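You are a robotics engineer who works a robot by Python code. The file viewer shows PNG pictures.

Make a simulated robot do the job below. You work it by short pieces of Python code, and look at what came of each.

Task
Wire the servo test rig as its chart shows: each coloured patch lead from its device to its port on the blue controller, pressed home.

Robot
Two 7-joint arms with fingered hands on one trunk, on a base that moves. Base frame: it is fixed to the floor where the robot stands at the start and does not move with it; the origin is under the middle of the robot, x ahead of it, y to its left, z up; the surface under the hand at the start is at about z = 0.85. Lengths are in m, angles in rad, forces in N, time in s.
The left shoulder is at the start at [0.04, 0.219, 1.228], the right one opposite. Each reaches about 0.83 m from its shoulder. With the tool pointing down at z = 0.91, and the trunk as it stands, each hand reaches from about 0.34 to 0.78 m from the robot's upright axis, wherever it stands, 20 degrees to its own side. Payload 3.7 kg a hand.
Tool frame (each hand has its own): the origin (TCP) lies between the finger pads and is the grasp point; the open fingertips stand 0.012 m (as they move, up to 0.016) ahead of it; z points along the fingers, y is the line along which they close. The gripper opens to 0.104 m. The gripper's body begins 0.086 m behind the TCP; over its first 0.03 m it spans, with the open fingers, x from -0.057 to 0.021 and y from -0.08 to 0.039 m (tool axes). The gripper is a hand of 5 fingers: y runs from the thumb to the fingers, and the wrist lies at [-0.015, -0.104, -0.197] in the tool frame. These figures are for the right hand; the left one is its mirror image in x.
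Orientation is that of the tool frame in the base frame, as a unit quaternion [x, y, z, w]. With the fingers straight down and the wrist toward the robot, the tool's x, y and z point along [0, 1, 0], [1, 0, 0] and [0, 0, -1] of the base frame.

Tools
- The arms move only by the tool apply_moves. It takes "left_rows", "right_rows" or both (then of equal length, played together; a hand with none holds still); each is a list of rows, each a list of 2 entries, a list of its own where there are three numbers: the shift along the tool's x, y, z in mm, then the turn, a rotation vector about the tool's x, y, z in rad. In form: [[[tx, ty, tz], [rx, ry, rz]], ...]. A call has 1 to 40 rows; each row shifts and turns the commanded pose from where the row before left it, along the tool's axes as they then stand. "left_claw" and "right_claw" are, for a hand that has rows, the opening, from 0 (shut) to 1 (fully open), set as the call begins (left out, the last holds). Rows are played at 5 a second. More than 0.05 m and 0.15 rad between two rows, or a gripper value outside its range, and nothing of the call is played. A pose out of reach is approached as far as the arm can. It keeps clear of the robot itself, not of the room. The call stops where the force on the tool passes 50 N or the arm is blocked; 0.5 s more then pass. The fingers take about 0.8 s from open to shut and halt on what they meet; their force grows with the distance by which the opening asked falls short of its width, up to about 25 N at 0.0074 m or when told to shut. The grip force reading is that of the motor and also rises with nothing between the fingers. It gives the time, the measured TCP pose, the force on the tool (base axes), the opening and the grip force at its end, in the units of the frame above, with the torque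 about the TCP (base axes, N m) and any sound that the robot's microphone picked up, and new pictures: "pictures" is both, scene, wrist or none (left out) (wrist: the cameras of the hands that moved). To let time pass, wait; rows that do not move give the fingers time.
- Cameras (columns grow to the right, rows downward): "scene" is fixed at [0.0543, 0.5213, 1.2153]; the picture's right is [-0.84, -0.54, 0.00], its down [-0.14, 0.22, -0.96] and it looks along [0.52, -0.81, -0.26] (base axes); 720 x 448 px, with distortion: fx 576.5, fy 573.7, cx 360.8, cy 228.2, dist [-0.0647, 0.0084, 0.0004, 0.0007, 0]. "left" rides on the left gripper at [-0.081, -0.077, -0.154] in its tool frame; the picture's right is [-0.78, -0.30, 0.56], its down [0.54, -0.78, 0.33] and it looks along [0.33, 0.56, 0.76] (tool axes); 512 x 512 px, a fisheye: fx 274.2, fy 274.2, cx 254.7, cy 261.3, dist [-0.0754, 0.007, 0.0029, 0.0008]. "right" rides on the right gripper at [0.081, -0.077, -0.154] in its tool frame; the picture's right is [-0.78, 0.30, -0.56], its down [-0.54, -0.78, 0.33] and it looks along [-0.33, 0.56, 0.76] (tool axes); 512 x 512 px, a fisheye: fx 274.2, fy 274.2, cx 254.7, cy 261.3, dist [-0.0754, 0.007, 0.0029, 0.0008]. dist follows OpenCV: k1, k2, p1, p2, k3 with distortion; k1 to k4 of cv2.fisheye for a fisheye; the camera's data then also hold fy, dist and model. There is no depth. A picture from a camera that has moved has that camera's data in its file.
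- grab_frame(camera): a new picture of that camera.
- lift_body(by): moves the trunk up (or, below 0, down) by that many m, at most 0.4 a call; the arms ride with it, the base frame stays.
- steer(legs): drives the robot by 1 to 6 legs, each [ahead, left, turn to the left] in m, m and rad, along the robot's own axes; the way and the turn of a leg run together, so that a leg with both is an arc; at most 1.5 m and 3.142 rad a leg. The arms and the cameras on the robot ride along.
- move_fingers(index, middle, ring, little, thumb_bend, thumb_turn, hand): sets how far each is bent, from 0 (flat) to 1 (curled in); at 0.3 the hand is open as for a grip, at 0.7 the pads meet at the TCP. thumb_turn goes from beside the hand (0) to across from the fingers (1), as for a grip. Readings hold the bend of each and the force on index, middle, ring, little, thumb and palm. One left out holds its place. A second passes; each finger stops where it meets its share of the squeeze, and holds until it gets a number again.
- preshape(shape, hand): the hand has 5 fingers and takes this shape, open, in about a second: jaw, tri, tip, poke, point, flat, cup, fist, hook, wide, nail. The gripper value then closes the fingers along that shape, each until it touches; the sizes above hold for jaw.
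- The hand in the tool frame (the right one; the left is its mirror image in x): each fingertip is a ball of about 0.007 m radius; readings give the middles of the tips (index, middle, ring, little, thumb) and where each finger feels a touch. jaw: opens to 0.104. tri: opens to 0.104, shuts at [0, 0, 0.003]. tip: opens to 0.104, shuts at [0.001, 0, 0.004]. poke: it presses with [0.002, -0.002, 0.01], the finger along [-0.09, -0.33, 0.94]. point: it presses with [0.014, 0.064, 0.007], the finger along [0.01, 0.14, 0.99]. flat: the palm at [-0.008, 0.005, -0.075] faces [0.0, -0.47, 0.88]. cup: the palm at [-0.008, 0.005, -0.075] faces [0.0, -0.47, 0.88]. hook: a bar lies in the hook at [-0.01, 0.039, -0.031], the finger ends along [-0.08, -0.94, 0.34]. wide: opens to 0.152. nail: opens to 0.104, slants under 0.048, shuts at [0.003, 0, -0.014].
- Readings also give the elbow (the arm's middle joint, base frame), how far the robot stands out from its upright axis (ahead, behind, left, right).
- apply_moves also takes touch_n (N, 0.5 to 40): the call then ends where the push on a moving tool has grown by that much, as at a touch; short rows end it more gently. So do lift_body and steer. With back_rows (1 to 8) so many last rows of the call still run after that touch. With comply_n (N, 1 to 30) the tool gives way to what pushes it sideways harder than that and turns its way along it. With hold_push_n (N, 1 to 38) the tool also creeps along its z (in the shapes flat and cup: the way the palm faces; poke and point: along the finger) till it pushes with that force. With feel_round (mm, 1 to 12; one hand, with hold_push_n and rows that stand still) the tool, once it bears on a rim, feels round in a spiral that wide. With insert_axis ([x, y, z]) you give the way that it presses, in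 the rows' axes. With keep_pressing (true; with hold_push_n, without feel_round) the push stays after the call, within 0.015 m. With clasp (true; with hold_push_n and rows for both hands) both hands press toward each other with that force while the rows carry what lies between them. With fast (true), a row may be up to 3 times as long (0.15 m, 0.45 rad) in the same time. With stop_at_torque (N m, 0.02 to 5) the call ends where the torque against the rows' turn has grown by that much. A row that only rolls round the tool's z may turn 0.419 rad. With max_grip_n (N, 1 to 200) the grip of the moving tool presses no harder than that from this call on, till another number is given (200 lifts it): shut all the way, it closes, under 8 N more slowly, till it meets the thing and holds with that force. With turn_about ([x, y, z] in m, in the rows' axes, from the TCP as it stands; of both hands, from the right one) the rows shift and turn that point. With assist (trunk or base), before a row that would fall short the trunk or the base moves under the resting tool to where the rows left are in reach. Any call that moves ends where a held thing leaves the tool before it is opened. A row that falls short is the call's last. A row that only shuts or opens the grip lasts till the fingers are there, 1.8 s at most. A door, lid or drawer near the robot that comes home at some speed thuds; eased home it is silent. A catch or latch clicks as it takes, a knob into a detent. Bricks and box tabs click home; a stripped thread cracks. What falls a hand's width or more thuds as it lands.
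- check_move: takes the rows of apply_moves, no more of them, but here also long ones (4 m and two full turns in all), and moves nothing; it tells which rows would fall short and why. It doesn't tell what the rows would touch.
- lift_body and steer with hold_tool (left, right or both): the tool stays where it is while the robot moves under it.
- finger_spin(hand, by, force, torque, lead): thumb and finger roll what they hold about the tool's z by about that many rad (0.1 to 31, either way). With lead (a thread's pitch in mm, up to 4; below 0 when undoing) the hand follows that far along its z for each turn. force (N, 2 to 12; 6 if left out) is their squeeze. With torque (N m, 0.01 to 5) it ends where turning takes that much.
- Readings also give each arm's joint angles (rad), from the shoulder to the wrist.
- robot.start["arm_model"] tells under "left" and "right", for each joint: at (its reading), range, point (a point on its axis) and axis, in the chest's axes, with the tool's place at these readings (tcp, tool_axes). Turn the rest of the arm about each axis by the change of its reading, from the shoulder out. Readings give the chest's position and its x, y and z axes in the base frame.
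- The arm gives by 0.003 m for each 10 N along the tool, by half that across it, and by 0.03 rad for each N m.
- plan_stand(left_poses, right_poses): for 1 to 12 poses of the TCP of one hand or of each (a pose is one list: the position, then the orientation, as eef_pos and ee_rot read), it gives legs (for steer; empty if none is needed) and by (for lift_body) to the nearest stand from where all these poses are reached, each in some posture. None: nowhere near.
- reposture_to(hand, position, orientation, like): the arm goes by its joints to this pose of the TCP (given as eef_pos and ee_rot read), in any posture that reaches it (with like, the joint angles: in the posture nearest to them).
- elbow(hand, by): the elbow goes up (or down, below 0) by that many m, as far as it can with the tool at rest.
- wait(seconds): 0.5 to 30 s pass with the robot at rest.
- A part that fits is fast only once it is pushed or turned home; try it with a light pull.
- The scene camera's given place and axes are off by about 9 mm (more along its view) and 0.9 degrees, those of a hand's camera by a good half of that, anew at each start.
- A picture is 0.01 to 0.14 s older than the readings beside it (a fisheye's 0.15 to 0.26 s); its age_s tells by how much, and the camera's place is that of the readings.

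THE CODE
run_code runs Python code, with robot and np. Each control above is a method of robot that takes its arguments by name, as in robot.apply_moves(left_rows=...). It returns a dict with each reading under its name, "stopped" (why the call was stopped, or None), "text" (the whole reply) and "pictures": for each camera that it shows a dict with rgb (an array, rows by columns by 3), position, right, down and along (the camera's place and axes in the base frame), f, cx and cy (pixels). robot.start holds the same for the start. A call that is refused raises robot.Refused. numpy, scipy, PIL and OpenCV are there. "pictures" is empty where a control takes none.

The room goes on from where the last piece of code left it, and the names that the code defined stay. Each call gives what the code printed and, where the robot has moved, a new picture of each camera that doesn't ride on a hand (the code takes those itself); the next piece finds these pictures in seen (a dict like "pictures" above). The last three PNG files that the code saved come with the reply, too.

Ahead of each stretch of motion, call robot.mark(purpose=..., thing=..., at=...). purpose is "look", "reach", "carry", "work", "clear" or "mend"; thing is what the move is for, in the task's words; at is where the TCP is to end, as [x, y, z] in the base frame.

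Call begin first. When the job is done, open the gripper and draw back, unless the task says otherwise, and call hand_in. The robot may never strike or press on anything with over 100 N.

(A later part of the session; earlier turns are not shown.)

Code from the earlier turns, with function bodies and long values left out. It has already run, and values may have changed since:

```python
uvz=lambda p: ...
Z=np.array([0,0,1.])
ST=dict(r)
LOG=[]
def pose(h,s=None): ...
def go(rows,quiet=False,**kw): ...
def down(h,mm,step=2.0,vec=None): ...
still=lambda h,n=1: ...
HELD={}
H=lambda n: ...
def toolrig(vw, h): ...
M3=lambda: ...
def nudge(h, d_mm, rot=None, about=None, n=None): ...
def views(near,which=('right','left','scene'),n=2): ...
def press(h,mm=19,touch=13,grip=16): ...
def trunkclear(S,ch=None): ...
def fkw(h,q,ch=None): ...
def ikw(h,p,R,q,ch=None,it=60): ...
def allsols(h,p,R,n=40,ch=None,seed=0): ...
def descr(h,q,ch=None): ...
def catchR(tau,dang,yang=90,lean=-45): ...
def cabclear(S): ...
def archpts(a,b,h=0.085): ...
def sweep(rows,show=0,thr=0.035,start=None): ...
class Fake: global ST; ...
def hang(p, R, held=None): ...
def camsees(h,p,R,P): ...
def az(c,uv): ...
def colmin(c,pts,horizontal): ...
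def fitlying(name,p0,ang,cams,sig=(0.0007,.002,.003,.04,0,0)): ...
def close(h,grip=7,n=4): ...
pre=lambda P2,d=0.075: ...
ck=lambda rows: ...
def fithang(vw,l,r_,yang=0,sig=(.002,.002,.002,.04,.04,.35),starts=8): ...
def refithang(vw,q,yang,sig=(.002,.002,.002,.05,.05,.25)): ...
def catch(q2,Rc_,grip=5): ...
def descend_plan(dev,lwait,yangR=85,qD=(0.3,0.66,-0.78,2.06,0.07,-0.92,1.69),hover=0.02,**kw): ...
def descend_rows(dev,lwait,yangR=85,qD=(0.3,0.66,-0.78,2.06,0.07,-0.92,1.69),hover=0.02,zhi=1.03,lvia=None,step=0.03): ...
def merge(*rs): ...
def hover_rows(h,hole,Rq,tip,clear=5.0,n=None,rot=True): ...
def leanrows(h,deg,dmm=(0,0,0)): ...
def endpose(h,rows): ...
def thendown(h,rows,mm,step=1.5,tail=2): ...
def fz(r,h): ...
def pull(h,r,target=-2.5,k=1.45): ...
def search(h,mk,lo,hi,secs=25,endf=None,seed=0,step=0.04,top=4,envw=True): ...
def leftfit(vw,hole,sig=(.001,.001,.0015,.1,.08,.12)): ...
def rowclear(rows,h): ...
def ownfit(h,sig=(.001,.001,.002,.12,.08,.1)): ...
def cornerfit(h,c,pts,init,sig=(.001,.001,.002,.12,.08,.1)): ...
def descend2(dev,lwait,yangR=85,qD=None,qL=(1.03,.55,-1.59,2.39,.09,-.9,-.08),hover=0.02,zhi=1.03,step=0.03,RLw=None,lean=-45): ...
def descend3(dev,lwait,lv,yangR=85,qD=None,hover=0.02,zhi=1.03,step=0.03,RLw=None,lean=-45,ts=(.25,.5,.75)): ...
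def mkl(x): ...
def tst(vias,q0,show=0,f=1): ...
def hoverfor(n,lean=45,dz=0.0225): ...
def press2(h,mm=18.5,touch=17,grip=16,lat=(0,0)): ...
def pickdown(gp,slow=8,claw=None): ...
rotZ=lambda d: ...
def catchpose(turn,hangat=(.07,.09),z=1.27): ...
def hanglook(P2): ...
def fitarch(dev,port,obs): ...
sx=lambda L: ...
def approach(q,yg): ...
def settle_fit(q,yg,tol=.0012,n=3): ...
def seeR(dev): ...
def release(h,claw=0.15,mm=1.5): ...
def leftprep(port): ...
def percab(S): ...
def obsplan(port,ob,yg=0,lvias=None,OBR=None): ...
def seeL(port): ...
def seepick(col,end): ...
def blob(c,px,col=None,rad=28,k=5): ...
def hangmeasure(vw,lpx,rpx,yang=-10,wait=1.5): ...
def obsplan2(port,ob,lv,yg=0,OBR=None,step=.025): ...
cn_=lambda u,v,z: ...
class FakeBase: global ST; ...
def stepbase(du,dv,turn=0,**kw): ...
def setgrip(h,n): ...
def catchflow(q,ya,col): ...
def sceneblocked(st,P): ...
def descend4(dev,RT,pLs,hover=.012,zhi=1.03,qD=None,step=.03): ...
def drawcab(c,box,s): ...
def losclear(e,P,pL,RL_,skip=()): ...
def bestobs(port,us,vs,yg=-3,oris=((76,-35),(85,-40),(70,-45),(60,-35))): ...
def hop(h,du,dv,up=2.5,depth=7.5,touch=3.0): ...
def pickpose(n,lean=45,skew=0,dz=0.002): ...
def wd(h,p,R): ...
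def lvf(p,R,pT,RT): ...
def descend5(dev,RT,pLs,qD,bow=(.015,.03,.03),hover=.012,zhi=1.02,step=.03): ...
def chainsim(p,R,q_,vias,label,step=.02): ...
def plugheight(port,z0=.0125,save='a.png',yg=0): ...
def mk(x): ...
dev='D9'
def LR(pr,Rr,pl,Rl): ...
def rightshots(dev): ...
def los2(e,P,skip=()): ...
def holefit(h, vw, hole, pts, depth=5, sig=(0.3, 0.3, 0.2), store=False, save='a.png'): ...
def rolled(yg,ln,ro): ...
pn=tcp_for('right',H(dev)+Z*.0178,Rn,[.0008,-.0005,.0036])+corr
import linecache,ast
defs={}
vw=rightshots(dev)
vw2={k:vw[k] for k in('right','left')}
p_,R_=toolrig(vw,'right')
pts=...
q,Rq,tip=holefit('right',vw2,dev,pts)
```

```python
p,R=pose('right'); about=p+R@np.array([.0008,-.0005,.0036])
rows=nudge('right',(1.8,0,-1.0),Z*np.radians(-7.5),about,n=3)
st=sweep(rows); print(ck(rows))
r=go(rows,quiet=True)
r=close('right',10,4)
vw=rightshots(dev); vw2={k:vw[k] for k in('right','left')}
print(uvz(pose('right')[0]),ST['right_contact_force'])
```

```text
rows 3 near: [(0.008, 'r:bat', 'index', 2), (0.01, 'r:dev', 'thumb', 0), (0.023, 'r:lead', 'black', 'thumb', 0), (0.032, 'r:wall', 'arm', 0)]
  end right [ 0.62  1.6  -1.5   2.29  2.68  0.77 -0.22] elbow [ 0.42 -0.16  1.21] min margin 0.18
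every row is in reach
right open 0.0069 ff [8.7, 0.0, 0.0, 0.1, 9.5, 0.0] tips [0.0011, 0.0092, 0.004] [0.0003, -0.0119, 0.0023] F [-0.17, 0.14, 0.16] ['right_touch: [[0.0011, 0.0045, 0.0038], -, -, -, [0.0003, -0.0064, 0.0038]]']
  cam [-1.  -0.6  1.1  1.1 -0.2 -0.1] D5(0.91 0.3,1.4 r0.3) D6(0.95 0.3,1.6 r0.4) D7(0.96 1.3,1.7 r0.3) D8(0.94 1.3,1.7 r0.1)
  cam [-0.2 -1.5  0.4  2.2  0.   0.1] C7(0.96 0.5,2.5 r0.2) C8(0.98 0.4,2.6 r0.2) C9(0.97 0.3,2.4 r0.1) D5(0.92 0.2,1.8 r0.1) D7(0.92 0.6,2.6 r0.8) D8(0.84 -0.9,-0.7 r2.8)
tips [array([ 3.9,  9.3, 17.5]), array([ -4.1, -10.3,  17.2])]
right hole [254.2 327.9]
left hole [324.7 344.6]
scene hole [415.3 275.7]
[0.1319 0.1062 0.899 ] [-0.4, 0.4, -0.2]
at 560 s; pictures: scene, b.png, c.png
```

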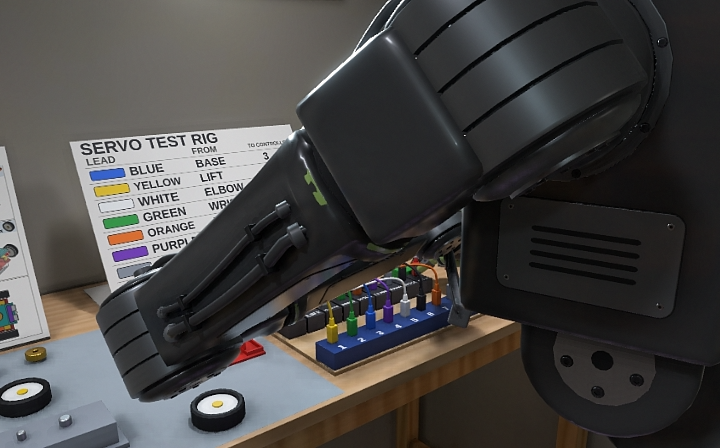

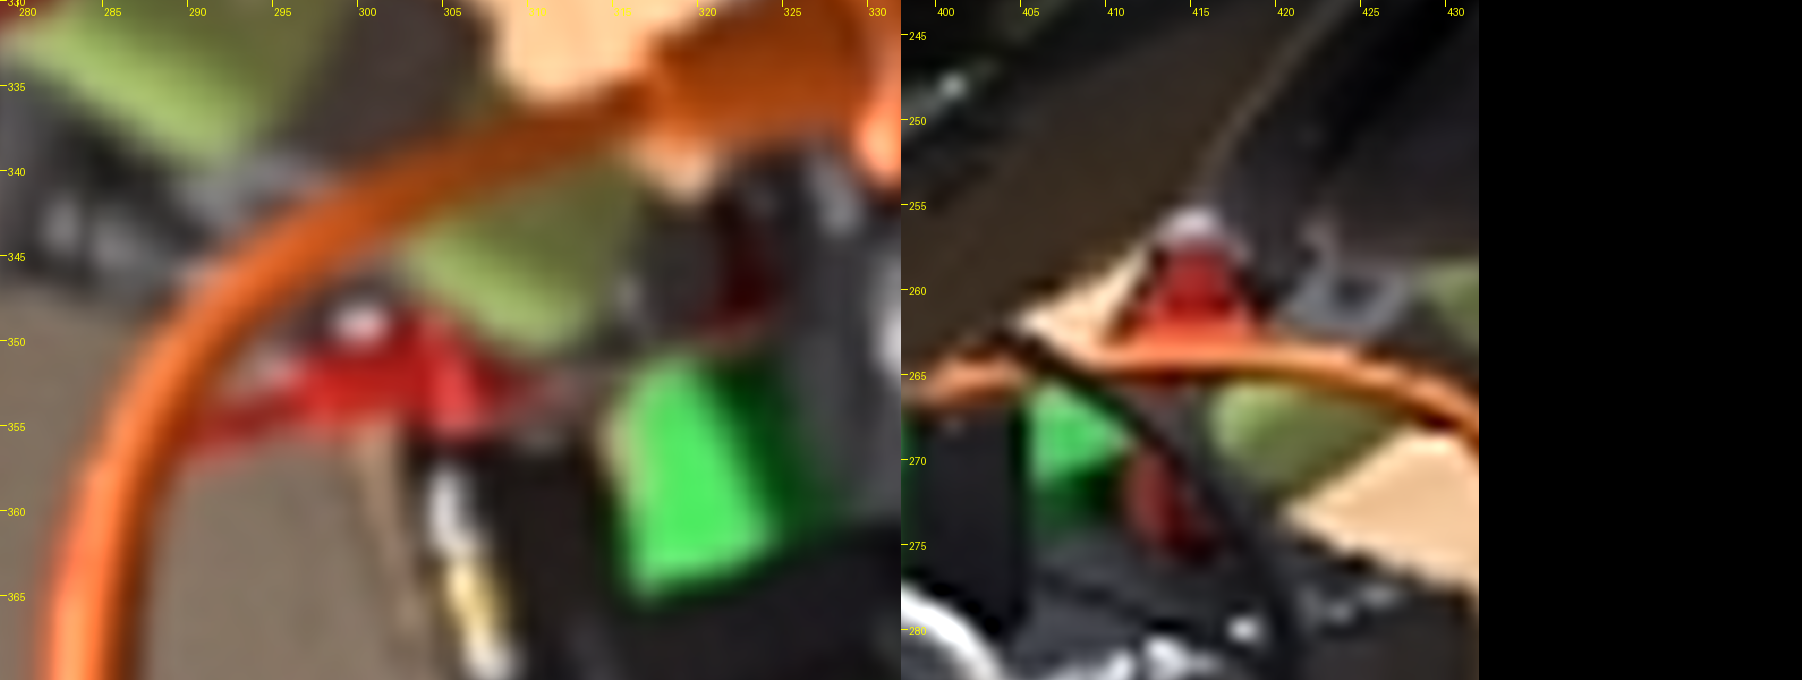

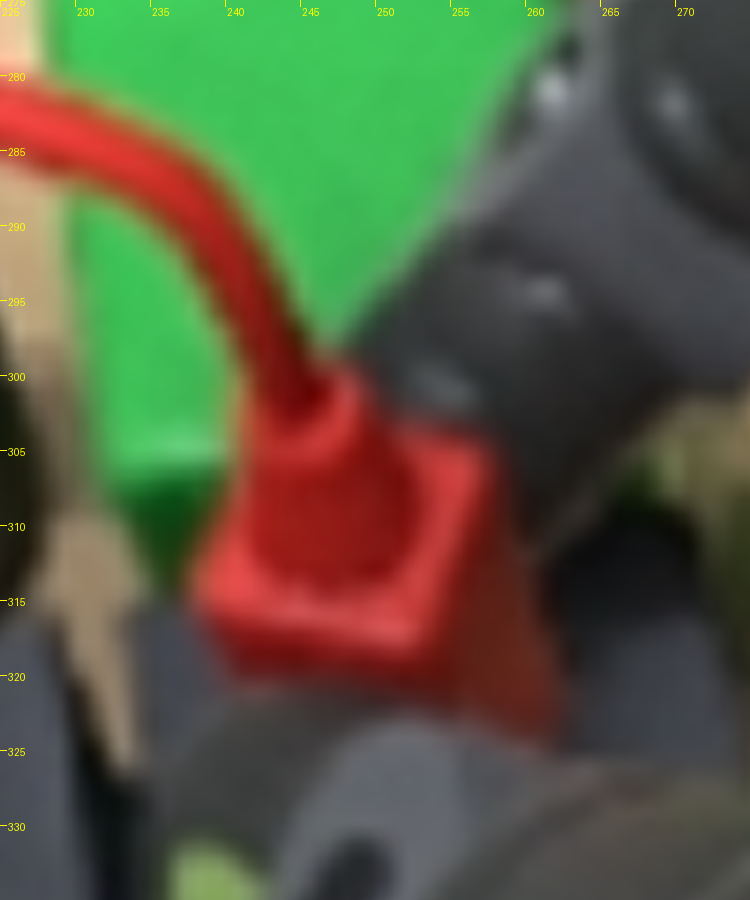

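```python
p,R=pose('right')
robot.mark(purpose='work',thing='red patch lead plug into CELLS',at=[float(x) for x in p-Z*.004])
r=press2('right',mm=13.5,touch=17,grip=20,lat=(.8,0))
vw=rightshots(dev); vw2={k:vw[k] for k in('right','left')}
print(uvz(pose('right')[0]),np.round(M3()@ST['right_contact_force'],1))
```

```text
t 563.0 stopped: stopped in row 11 (right hand): the force on the tool changed by as much as was asked; the commanded pose now lies on the row's line, as far along as the tool got
  > left_touch: [[-0.0008, 0.0049, 0.004], -, -, -, [-0.0004, -0.0053, 0.0032]]
  > right_touch: [[0.0016, 0.005, 0.0034], -, -, -, [0.0006, -0.0054, 0.0033]]
  > right joints allow a turn about the tool's z of: [0.0, -5.585]
  > heard: snap
  > stopped in row 11 (right hand): the force on the tool changed by as much as was asked; the commanded pose now lies on the row's line, as far along as the tool got
  right uvz [0.1328 0.1084 0.8938] F [-0.1 -2.5  5.5] T [ 0.    0.   -0.02] open 0.0066 grip 20.1 ff [18.4, 0.1, 0.1, 0.0, 20.8, 0.1] 
     q [0.611, 1.585, -1.496, 2.278, 2.653, 0.766, -0.201] elbow [ 0.425 -0.156  1.201] tips [0.0023, 0.0087, 0.0035] [0.002, -0.0106, 0.0014]
went [ 0.8  2.3 -5.2]
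  cam [-0.6 -0.5  0.8  0.9  0.  -0. ] D5(0.92 -0.2,1.2 r0.4) D6(0.95 0.2,1.2 r0.1) D7(0.95 0.7,1.3 r0.2) D8(0.94 0.7,1.4 r0.0)
  cam [ 1.8 -0.6  0.3  1.3  1.9  0.2] C7(0.96 -2.5,1.1 r0.2) C8(0.99 -2.5,1.2 r0.2) C9(0.96 -2.5,0.9 r0.2) D5(0.91 -1.9,1.3 r0.2) D7(0.89 -1.5,1.9 r1.0) D8(0.83 -2.6,-0.8 r1.9)
tips [array([ 3.7,  9.3, 13.9]), array([-3.5, -8.8, 14.1])]
right hole [252.7 325.4]
left hole [324.8 345.1]
scene hole [415.3 275.7]
[0.1321 0.1068 0.894 ] [-0.1 -2.5  5.5]
at 563 s; pictures: scene, b.png, c.png
```

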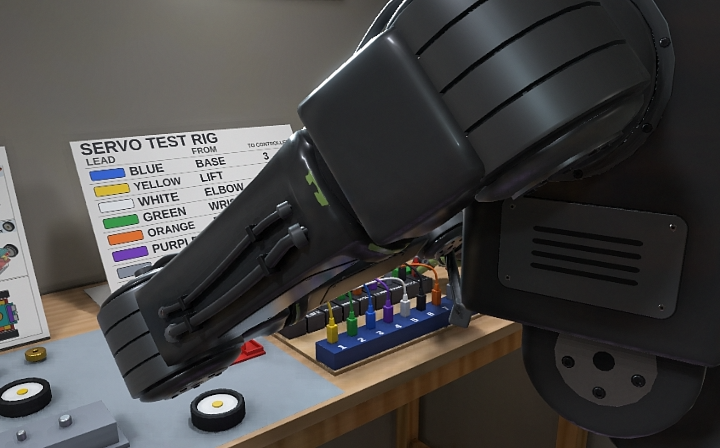

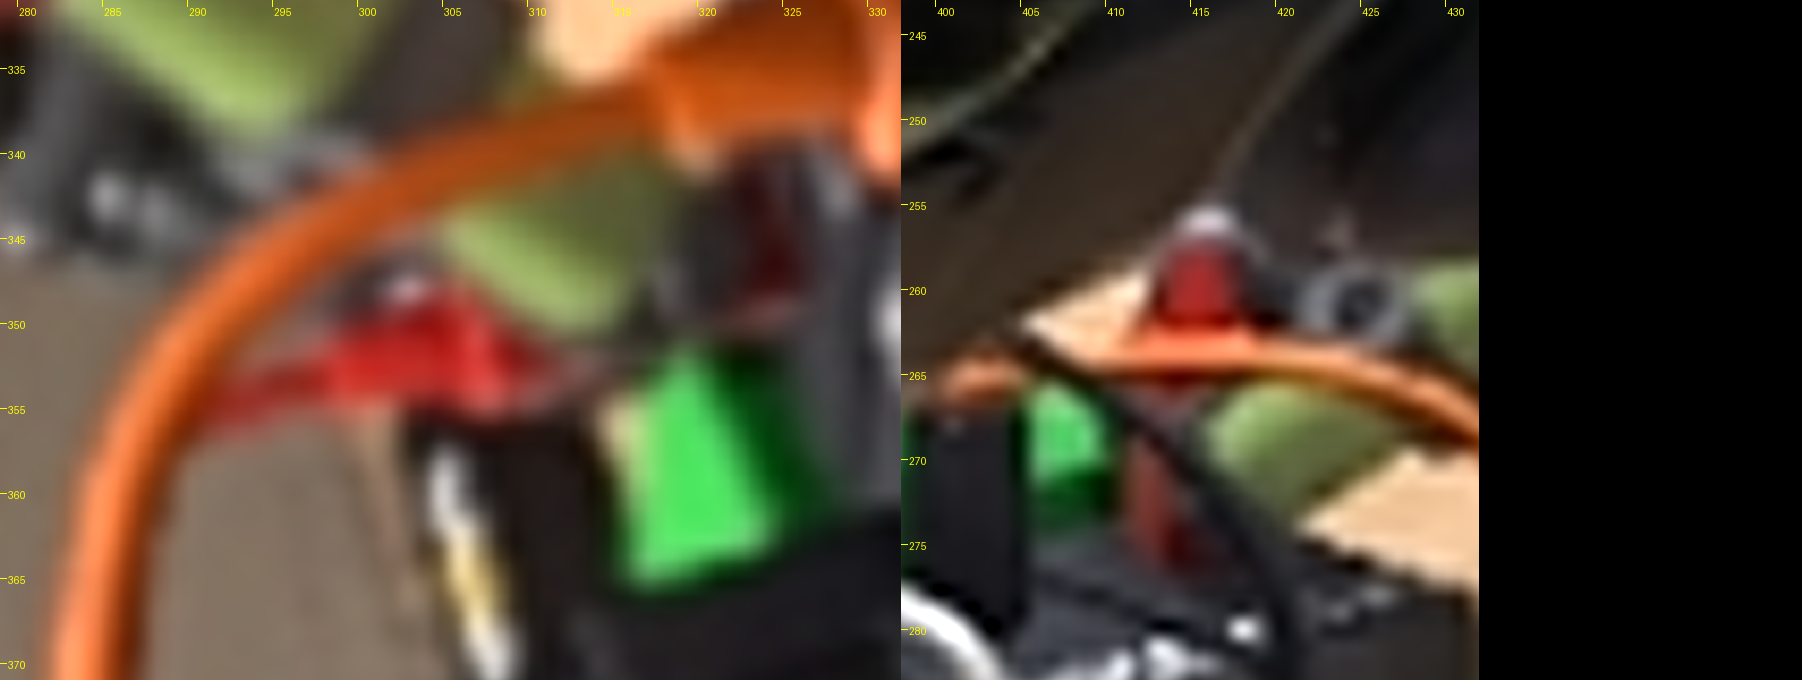

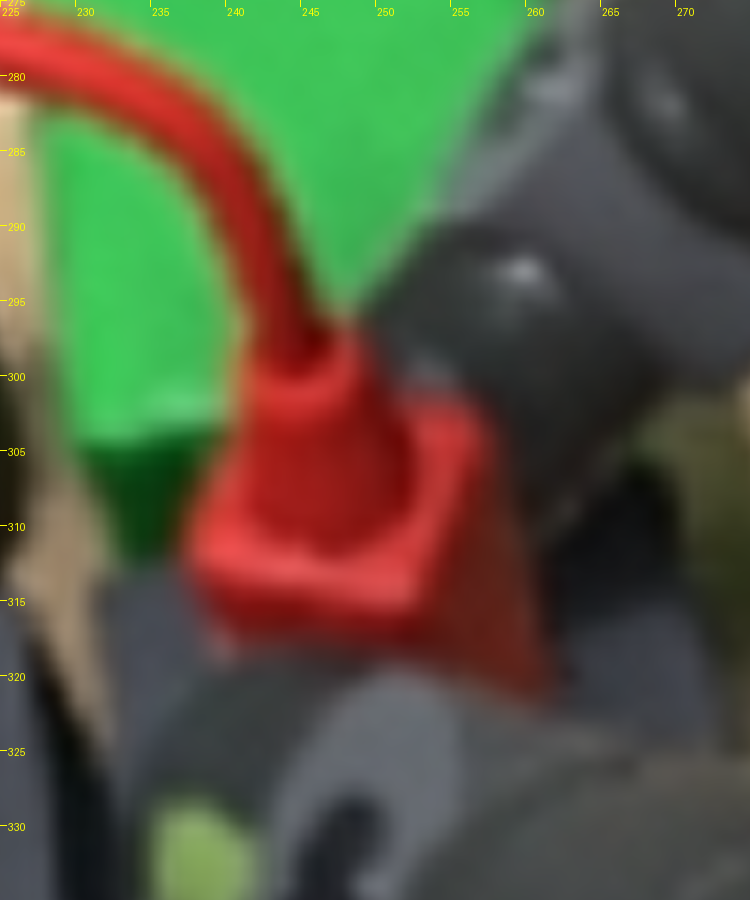

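```python
r=pull('right',r,target=-3.8,k=1.5)
print(uvz(pose('right')[0]),r['right_fingertips'][0],r['right_fingertips'][4])
vw=rightshots(dev); vw2={k:vw[k] for k in('right','left')}
```

```text
  from 5.5 N up 6.2: force [-2.0, 1.94, -0.36] rose 2.2 []
  from -0.4 N up 2.3: force [-2.03, 2.47, -1.33] rose 4.8 []
  from -1.3 N up 1.6: force [-1.98, 1.89, -1.26] rose 9.9 ['heard: pop']
[0.1325 0.1089 0.9039] [0.0012, 0.0083, 0.0048] [0.0007, -0.0111, 0.003]
  cam [-0.7  0.9  1.  -0.3  0.4 -0. ] D5(0.92 -0.7,-0.3 r0.5) D6(0.95 -0.2,-0.6 r0.2) D7(0.96 0.3,-0.6 r0.1) D8(0.94 0.7,-0.7 r0.2)
  cam [0.6 0.4 0.3 0.6 0.8 0.4] C7(0.96 -0.7,-0.7 r0.4) C8(0.98 -0.8,-0.3 r0.1) C9(0.96 -0.8,-0.2 r0.1) D5(0.92 -0.4,0.2 r0.1) D7(0.92 -0.0,1.1 r1.3) D8(0.84 -1.5,-2.4 r2.5)
tips [array([ 4. ,  9.6, 21. ]), array([-3.4, -8.4, 20.9])]
right hole [253.9 331.8]
left hole [324.9 344.6]
scene hole [415.3 275.7]
at 566 s; pictures: scene, b.png, c.png
```

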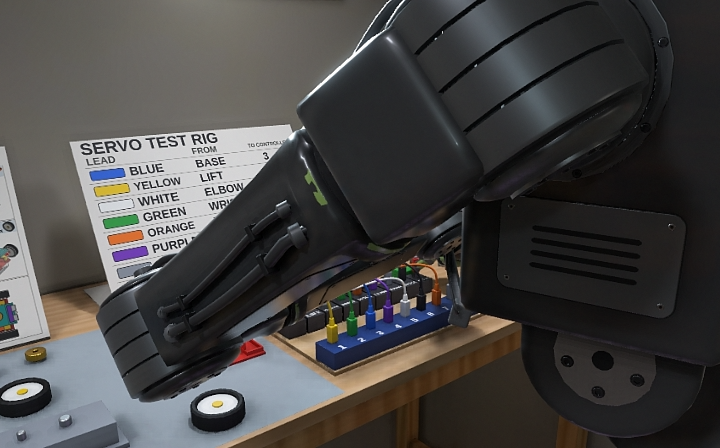

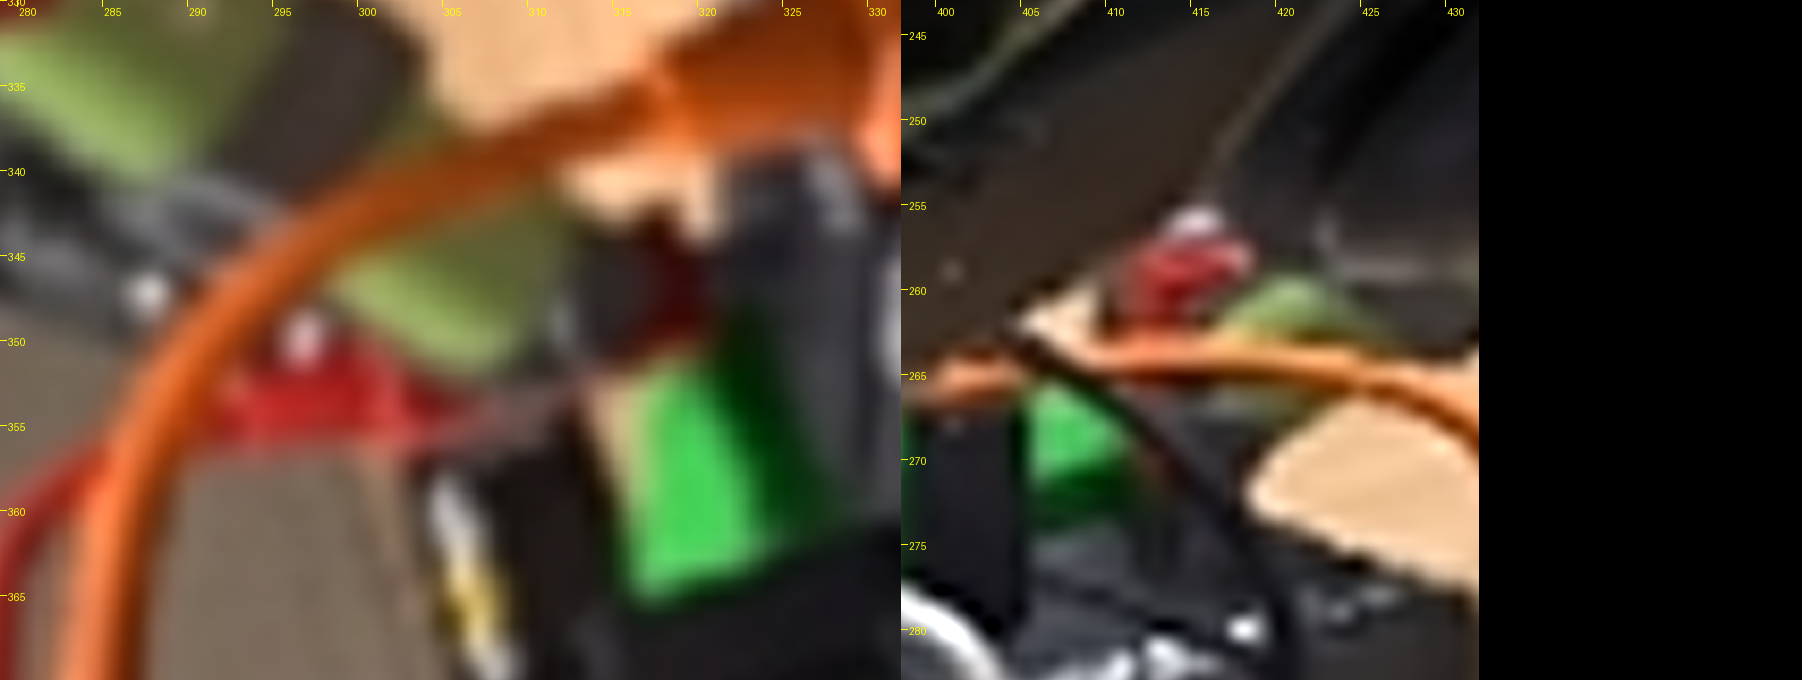

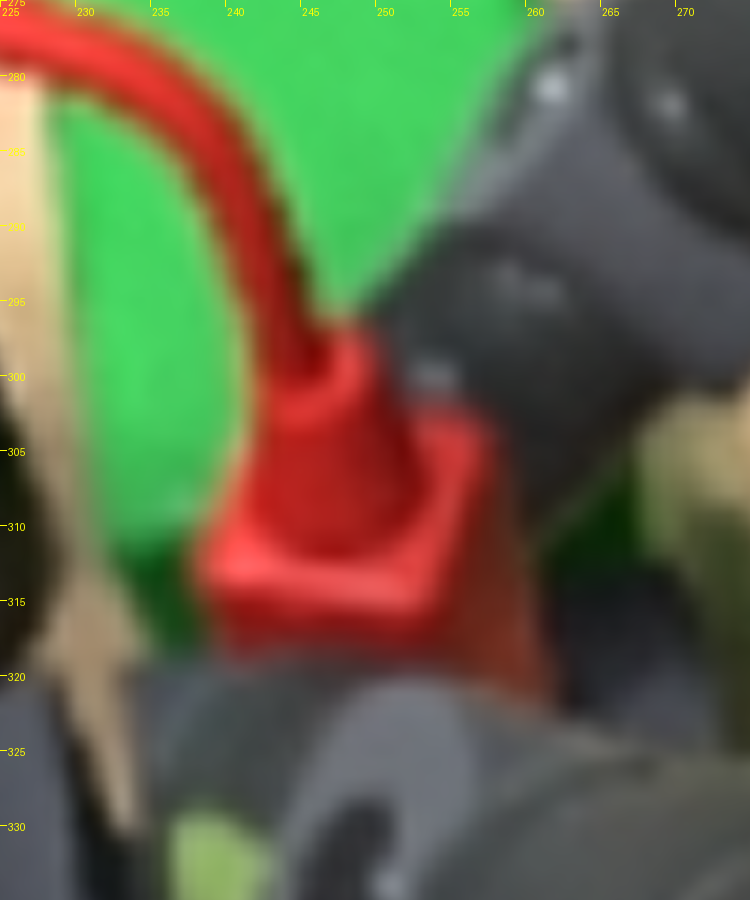

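```python
for e in LOG:
    t=e['time']
    for h,(a,b) in (('right',(108,131)),('left',(486,510)),('right',(350,360)),('right',(559,570))):
        if a<=t<=b:
            F=e.get(h+'_mean force') or e.get(h+'_contact_force'); hd=[l for l in e.get('text','').split('\n') if l.startswith('heard')]
            print('%.1f'%t,h[0],np.round(uvz(np.array(e[h+'_eef_pos'])),4),np.round(M3()@F,1),e[h+'_opening'],hd,'stop' if e['stopped'] else '')
p,R=pose('right'); print(np.round(M3()@ST['right_contact_force'],1))
```

```text
110.6 r [-0.0894  0.1072  0.8928] [ 1.3  0.4 14.1] 0.0064 ['heard: snap'] stop
112.6 r [-0.0884  0.1076  0.907 ] [ 0.   0.9 -0.3] 0.0069 ['heard: pop'] 
114.2 r [-0.0883  0.1078  0.9094] [0.1 0.6 0.5] 0.007 [] 
115.1 r [-0.0877  0.1072  0.9106] [-0.1 -0.4 -0.3] 0.007 [] 
117.0 r [-0.0915  0.107   0.9097] [1.3 0.3 1.2] 0.0063 [] stop
118.8 r [-0.0895  0.1079  0.909 ] [0.5 1.8 0.5] 0.0053 [] stop
121.2 r [-0.0891  0.1085  0.9025] [ 0.7 -0.   7. ] 0.0053 [] 
123.3 r [-0.089   0.1072  0.9001] [ 0.1 -2.2  3.7] 0.005 [] stop
125.8 r [-0.089   0.1085  0.8936] [-0.4 -2.4 14. ] 0.005 ['heard: snap'] 
127.3 r [-0.0877  0.1073  0.8965] [-2.4 -1.  -0.1] 0.004 [] 
128.4 r [-0.0881  0.1075  0.8969] [-1.7 -1.9 -2.4] 0.004 [] 
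129.5 r [-0.089   0.1078  0.8958] [-0.6 -0.3  1.1] 0.0145 [] 
350.0 r [0.0391 0.1075 0.906 ] [-0.4 -0.2  2.5] 0.008 [] 
353.1 r [0.0387 0.1069 0.8934] [-0.4 -1.4 11.4] 0.0064 ['heard: snap'] 
354.9 r [0.0394 0.1074 0.8965] [-0.6  0.3  0.3] 0.0064 [] 
356.4 r [0.038  0.1086 0.8987] [-0.2 -0.9 -2.1] 0.0066 [] 
357.5 r [0.0381 0.1075 0.8968] [-0.3 -0.7  0.9] 0.0154 [] 
486.7 l [ 0.0317 -0.001   0.9079] [1.3 0.4 0.7] 0.0107 [] 
488.2 l [ 0.0318 -0.001   0.9075] [0.2 0.1 0.2] 0.0032 [] 
491.0 l [ 0.032  -0.001   0.8994] [-0.2  0.1 10.4] 0.0032 ['heard: snap'] 
492.3 l [ 0.0319 -0.0024  0.9002] [0.8 2.3 0.2] 0.0032 [] 
493.2 l [ 0.0328 -0.0018  0.9015] [ 0.3  1.6 -0.2] 0.0032 [] 
494.9 l [ 0.0328 -0.002   0.9045] [-0.5 -0.1 -1.2] 0.0032 [] 
496.6 l [ 0.0319 -0.0024  0.9075] [0.1 0.2 0.2] 0.0035 [] 
497.6 l [ 0.0309 -0.0012  0.916 ] [ 0.4 -0.5  0.7] 0.0035 ['heard: pop'] 
499.6 l [0.0323 0.0004 0.9093] [0.5 0.2 2.9] 0.0035 [] 
503.0 l [ 0.0328 -0.0003  0.8969] [-1.2 -1.3 14.7] 0.0023 ['heard: snap'] 
504.7 l [ 0.0318 -0.0002  0.901 ] [ 0.3 -1.1  0.4] 0.0024 [] 
505.5 l [0.032  0.0006 0.9003] [ 0.7 -1.5 -1.7] 0.0024 [] 
506.4 l [0.0316 0.0013 0.9016] [ 0.1 -1.9 -5. ] 0.0024 [] 
507.9 l [0.0335 0.0002 0.8995] [ 0.9 -0.3  2.4] 0.0089 [] 
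560.3 r [0.1326 0.1077 0.8986] [-0.1 -0.2  0.2] 0.0069 [] 
563.0 r [0.1328 0.1084 0.8938] [-0.1 -2.5  5.5] 0.0066 ['heard: snap'] stop
564.3 r [0.1326 0.1077 0.8962] [-1.3 -2.5 -0.4] 0.0061 [] 
565.3 r [0.1326 0.1084 0.8988] [-1.8 -2.7 -1.3] 0.0061 [] 
566.3 r [0.1325 0.1089 0.9039] [-1.2 -2.4 -1.3] 0.0061 ['heard: pop'] 
[-0.4 -1.9 -0.1]
at 566 s; pictures: none, as the robot has not moved
```

```python
p,R=pose('right'); z0=uvz(p)
robot.mark(purpose='mend',thing='red patch lead plug into CELLS',at=[float(x) for x in p-Z*.008])
rows=nudge('right',(-.2,-.9,4.5),n=2); rows['right_rows']+=still('right',1)['right_rows']
r=go(rows,quiet=True); print('up',np.round((uvz(pose('right')[0])-z0)*1000,1),np.round(M3()@r['right_contact_force'],1))
r=go(down('right',7.5,1.5),touch_n=3.0)
print('went',np.round((uvz(pose('right')[0])-z0)*1000,1))
vw=rightshots(dev); vw2={k:vw[k] for k in('right','left')}
print(uvz(pose('right')[0]),np.round(M3()@ST['right_contact_force'],1))
```

```text
up [-0.6 -0.2  3.5] [-0.3 -0.2  0. ]
t 568.6 stopped: stopped in row 5 (right hand): the force on the tool changed by as much as was asked; the commanded pose now lies on the row's line, as far along as the tool got
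  > left_touch: [[-0.0006, 0.0054, 0.0036], -, -, -, [-0.0008, -0.0063, 0.0033]]
  > right_touch: [[0.0022, 0.0053, 0.0035], -, -, -, [0.0018, -0.0062, 0.0033]]
  > right joints allow a turn about the tool's z of: [0.0, -5.585]
  > stopped in row 5 (right hand): the force on the tool changed by as much as was asked; the commanded pose now lies on the row's line, as far along as the tool got
  right uvz [0.1326 0.1091 0.9019] F [-0.2  0.8  0.3] T [ 0.02  0.02 -0.02] open 0.0064 grip 20.2 ff [18.1, 0.0, 0.0, 0.0, 18.5, 0.1] 
     q [0.614, 1.604, -1.48, 2.302, 2.686, 0.766, -0.225] elbow [ 0.425 -0.159  1.205] tips [0.0012, 0.0083, 0.0048] [0.0007, -0.0111, 0.003]
went [-0.4  0.7 -2.2]
  cam [-0.4 -0.3  0.8  0.7  0.3  1.1] D5(0.92 0.2,1.2 r0.2) D6(0.95 -0.2,1.1 r0.4) D7(0.96 0.3,1.1 r0.1) D8(0.94 0.6,0.8 r0.2)
  cam [0.5 0.2 0.1 0.2 1.2 0.1] C7(0.95 -0.9,-0.5 r0.4) C8(0.98 -0.9,-0.0 r0.1) C9(0.97 -1.0,-0.1 r0.1) D5(0.92 -0.6,0.2 r0.2) D7(0.90 -0.5,0.4 r0.5) D8(0.84 -1.6,-2.3 r2.4)
tips [array([ 3.8,  8.8, 20.1]), array([-3.5, -9.2, 20. ])]
right hole [253.8 330.3]
left hole [324.6 344.6]
scene hole [415.3 275.7]
[0.1323 0.1068 0.9022] [-0.2  0.8  0.3]
at 569 s; pictures: scene, b.png, c.png
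```

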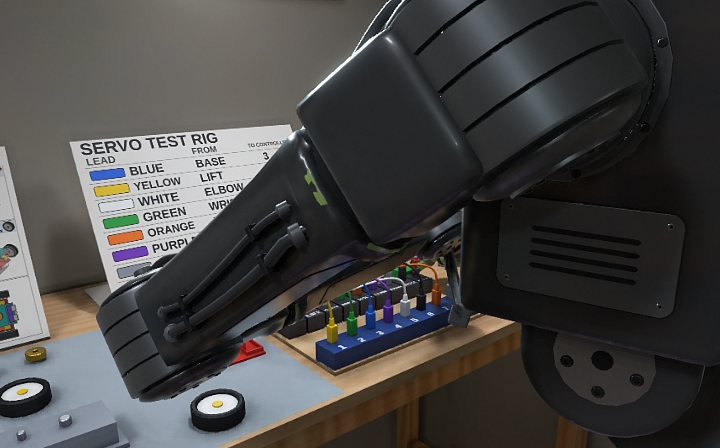

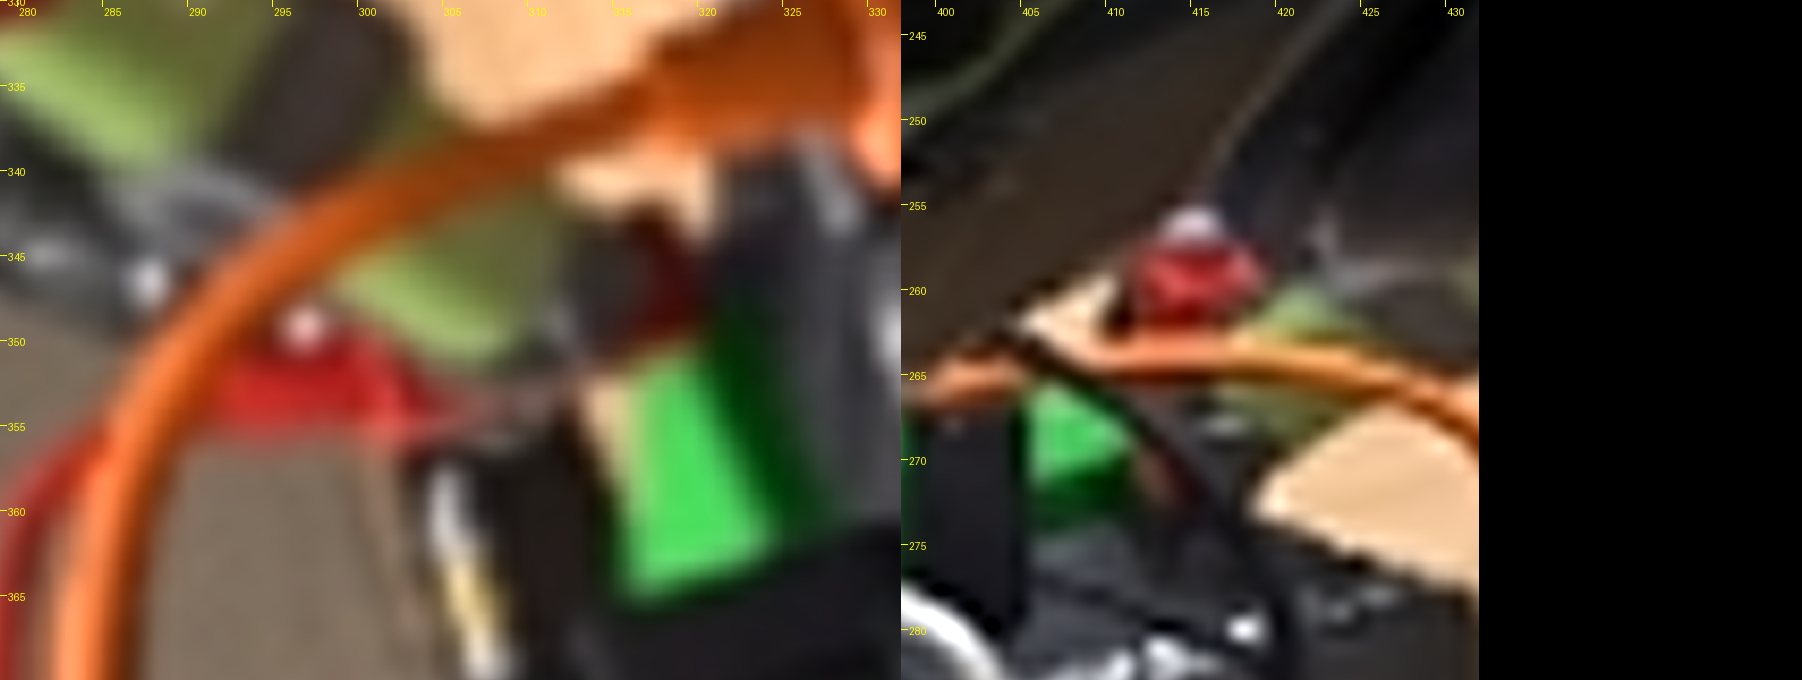

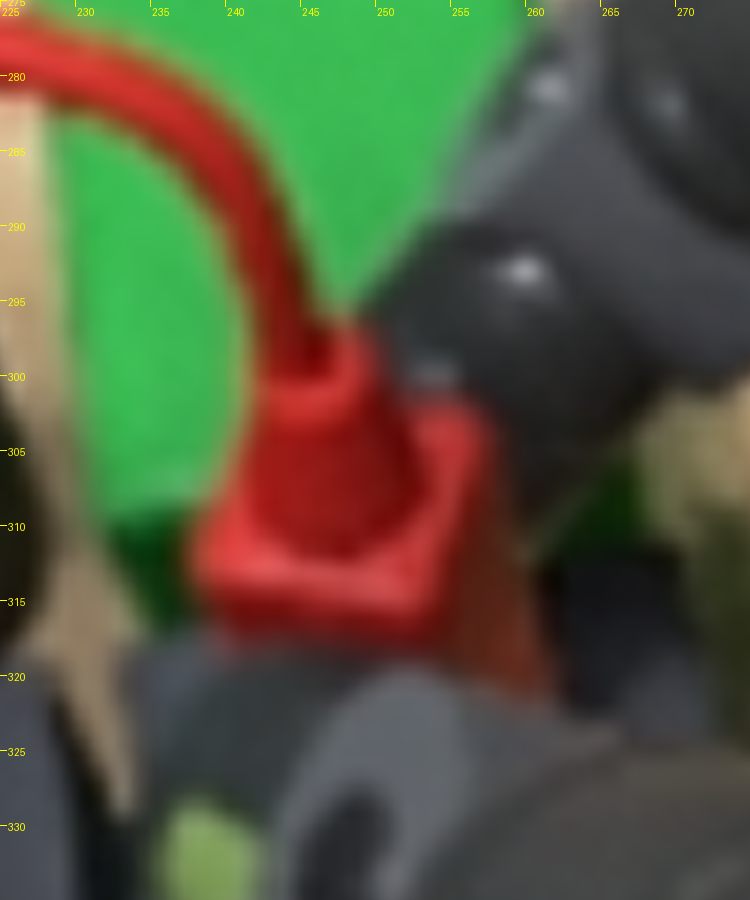

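```python
p,R=pose('right')
robot.mark(purpose='work',thing='red patch lead plug into CELLS',at=[float(x) for x in p-Z*.007])
r=press2('right',mm=16.5,touch=20,grip=20,lat=(.8,-.7))
vw=rightshots(dev); vw2={k:vw[k] for k in('right','left')}
print(uvz(pose('right')[0]),np.round(M3()@ST['right_contact_force'],1))
```

```text
t 571.6 stopped: None
  > left_mean force: [-0.06, -0.08, -0.1]
  > left_touch: [[-0.0016, 0.0046, 0.0046], -, -, -, [0.0011, -0.0063, 0.0031]]
  > right_mean force: [-1.72, -0.1, 17.61]
  > right_touch: [[0.0025, 0.0049, 0.0036], -, -, -, [0.0021, -0.0062, 0.0027]]
  > right joints allow a turn about the tool's z of: [0.175, -5.585]
  > heard: snap
  right uvz [0.1335 0.1082 0.8944] F [ 0.3 -2.2 16.3] T [0.06 0.05 0.  ] open 0.006 grip 19.8 ff [20.4, 0.0, 0.1, 0.1, 22.4, 0.0] 
     q [0.595, 1.58, -1.492, 2.267, 2.616, 0.77, -0.173] elbow [ 0.423 -0.156  1.2  ] tips [0.0007, 0.0079, 0.0037] [0.003, -0.011, 0.0024]
went [ 1.1  1.4 -7.8]
  cam [-0.9  0.1  0.7  0.2 -0.   0. ] D5(0.91 0.2,0.4 r0.3) D6(0.95 0.3,0.4 r0.4) D7(0.95 1.2,0.3 r0.3) D8(0.94 1.2,0.3 r0.1)
  cam [ 1.1  0.   0.1  0.9  1.1 -0.1] C7(0.95 -1.5,0.1 r0.2) C8(0.99 -1.7,0.2 r0.3) C9(0.97 -1.2,0.5 r0.4) D5(0.91 -1.1,0.7 r0.3) D7(0.89 -0.7,1.4 r1.1) D8(0.85 -2.0,-1.8 r2.3)
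tips [array([ 5.1,  7.9, 12.3]), array([-4. , -8.7, 13.6])]
right hole [251.4 325.3]
left hole [325.2 345.2]
scene hole [415.3 275.7]
[0.1335 0.1071 0.894 ] [ 0.3 -2.2 16.3]
at 572 s; pictures: scene, b.png, c.png
```

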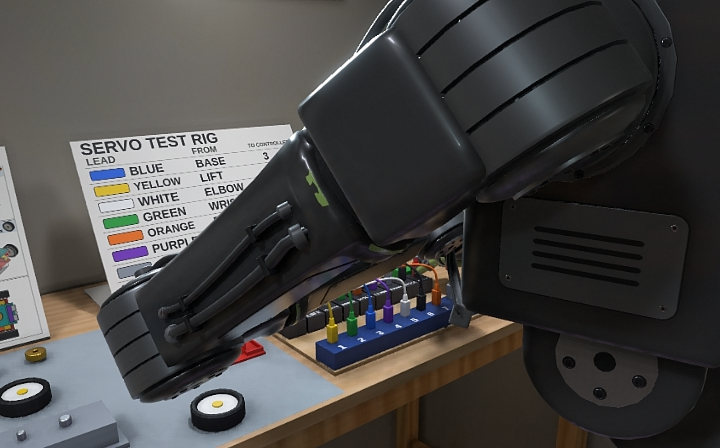

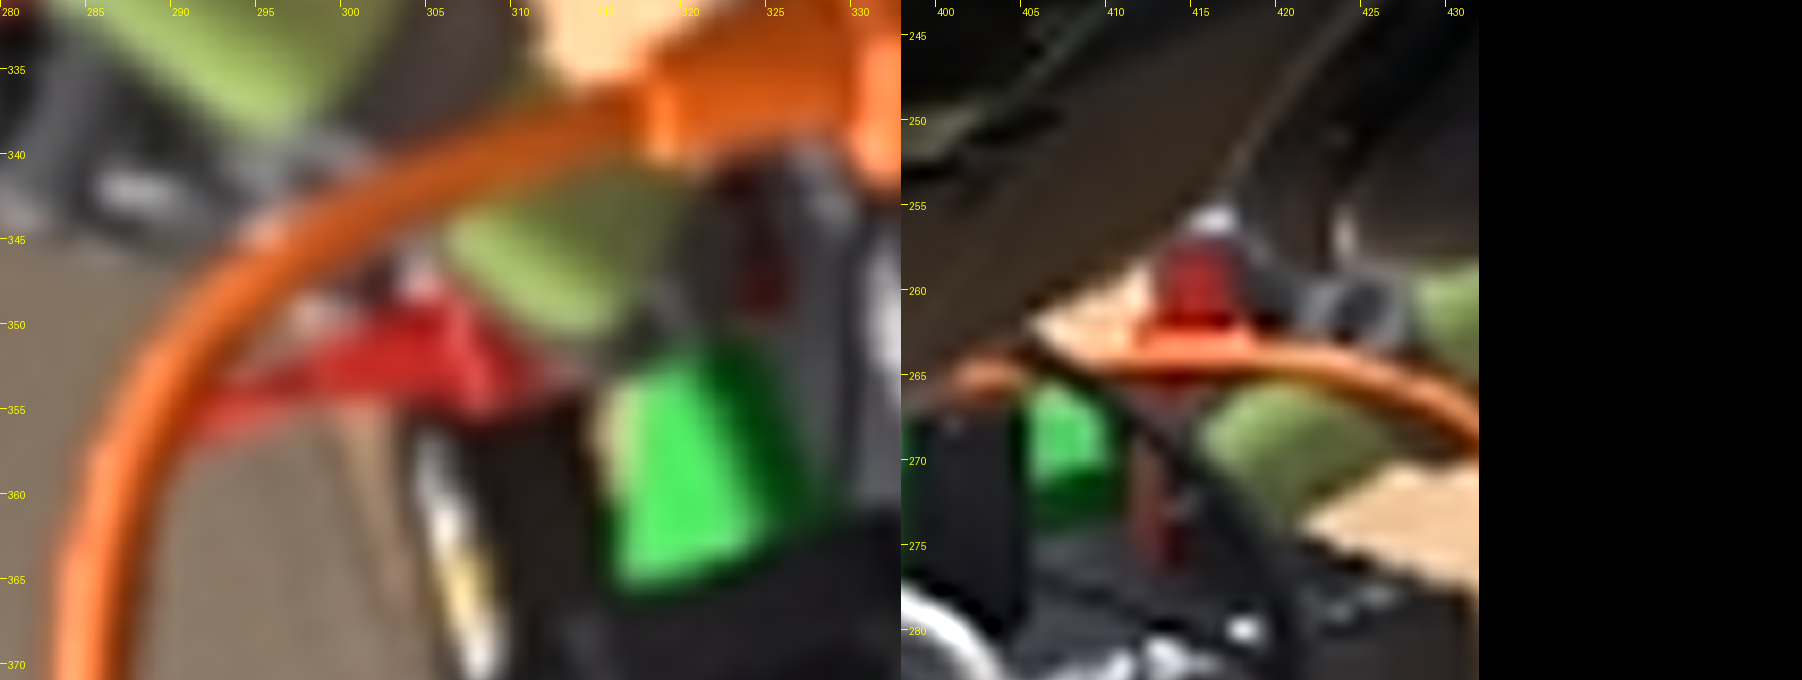

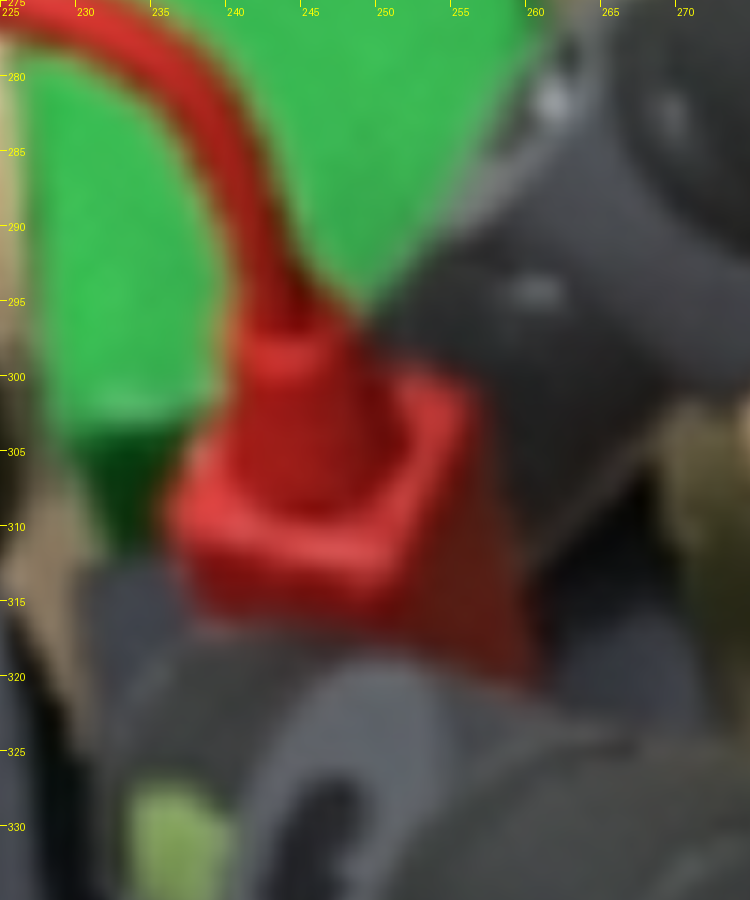

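```python
r=pull('right',r,target=-3.8,k=1.6)
print(uvz(pose('right')[0]),r['right_fingertips'][0],r['right_fingertips'][4])
vw=rightshots(dev); vw2={k:vw[k] for k in('right','left')}
```

```text
from 17.6 N up 11.0: force [-0.47, 0.44, 1.17] rose 0.3 []
  from 1.2 N up 3.1: force [-0.88, 3.02, -4.27] rose 2.6 []
[0.134  0.107  0.8966] [0.0016, 0.0084, 0.0039] [-0.0012, -0.0108, 0.0022]
  cam [-0.6  0.4  1.   0.1  0.4  0.4] D5(0.92 -0.3,0.3 r0.2) D6(0.95 -0.2,0.2 r0.3) D7(0.95 0.3,0.2 r0.1) D8(0.94 0.7,-0.1 r0.2)
  cam [ 0.5 -0.4 -0.4  0.9  1.4  0.4] C7(0.96 -1.2,0.4 r0.3) C8(0.98 -1.1,0.9 r0.2) C9(0.97 -1.2,0.9 r0.2) D5(0.92 -0.9,0.2 r0.2) D7(0.92 -0.5,1.1 r0.8) D8(0.84 -2.0,-2.2 r2.9)
tips [array([ 4.2,  7.8, 15.7]), array([ -1.6, -10.7,  14. ])]
right hole [252.4 325.8]
left hole [324.7 344.6]
scene hole [415.3 275.7]
at 574 s; pictures: scene, b.png, c.png
```

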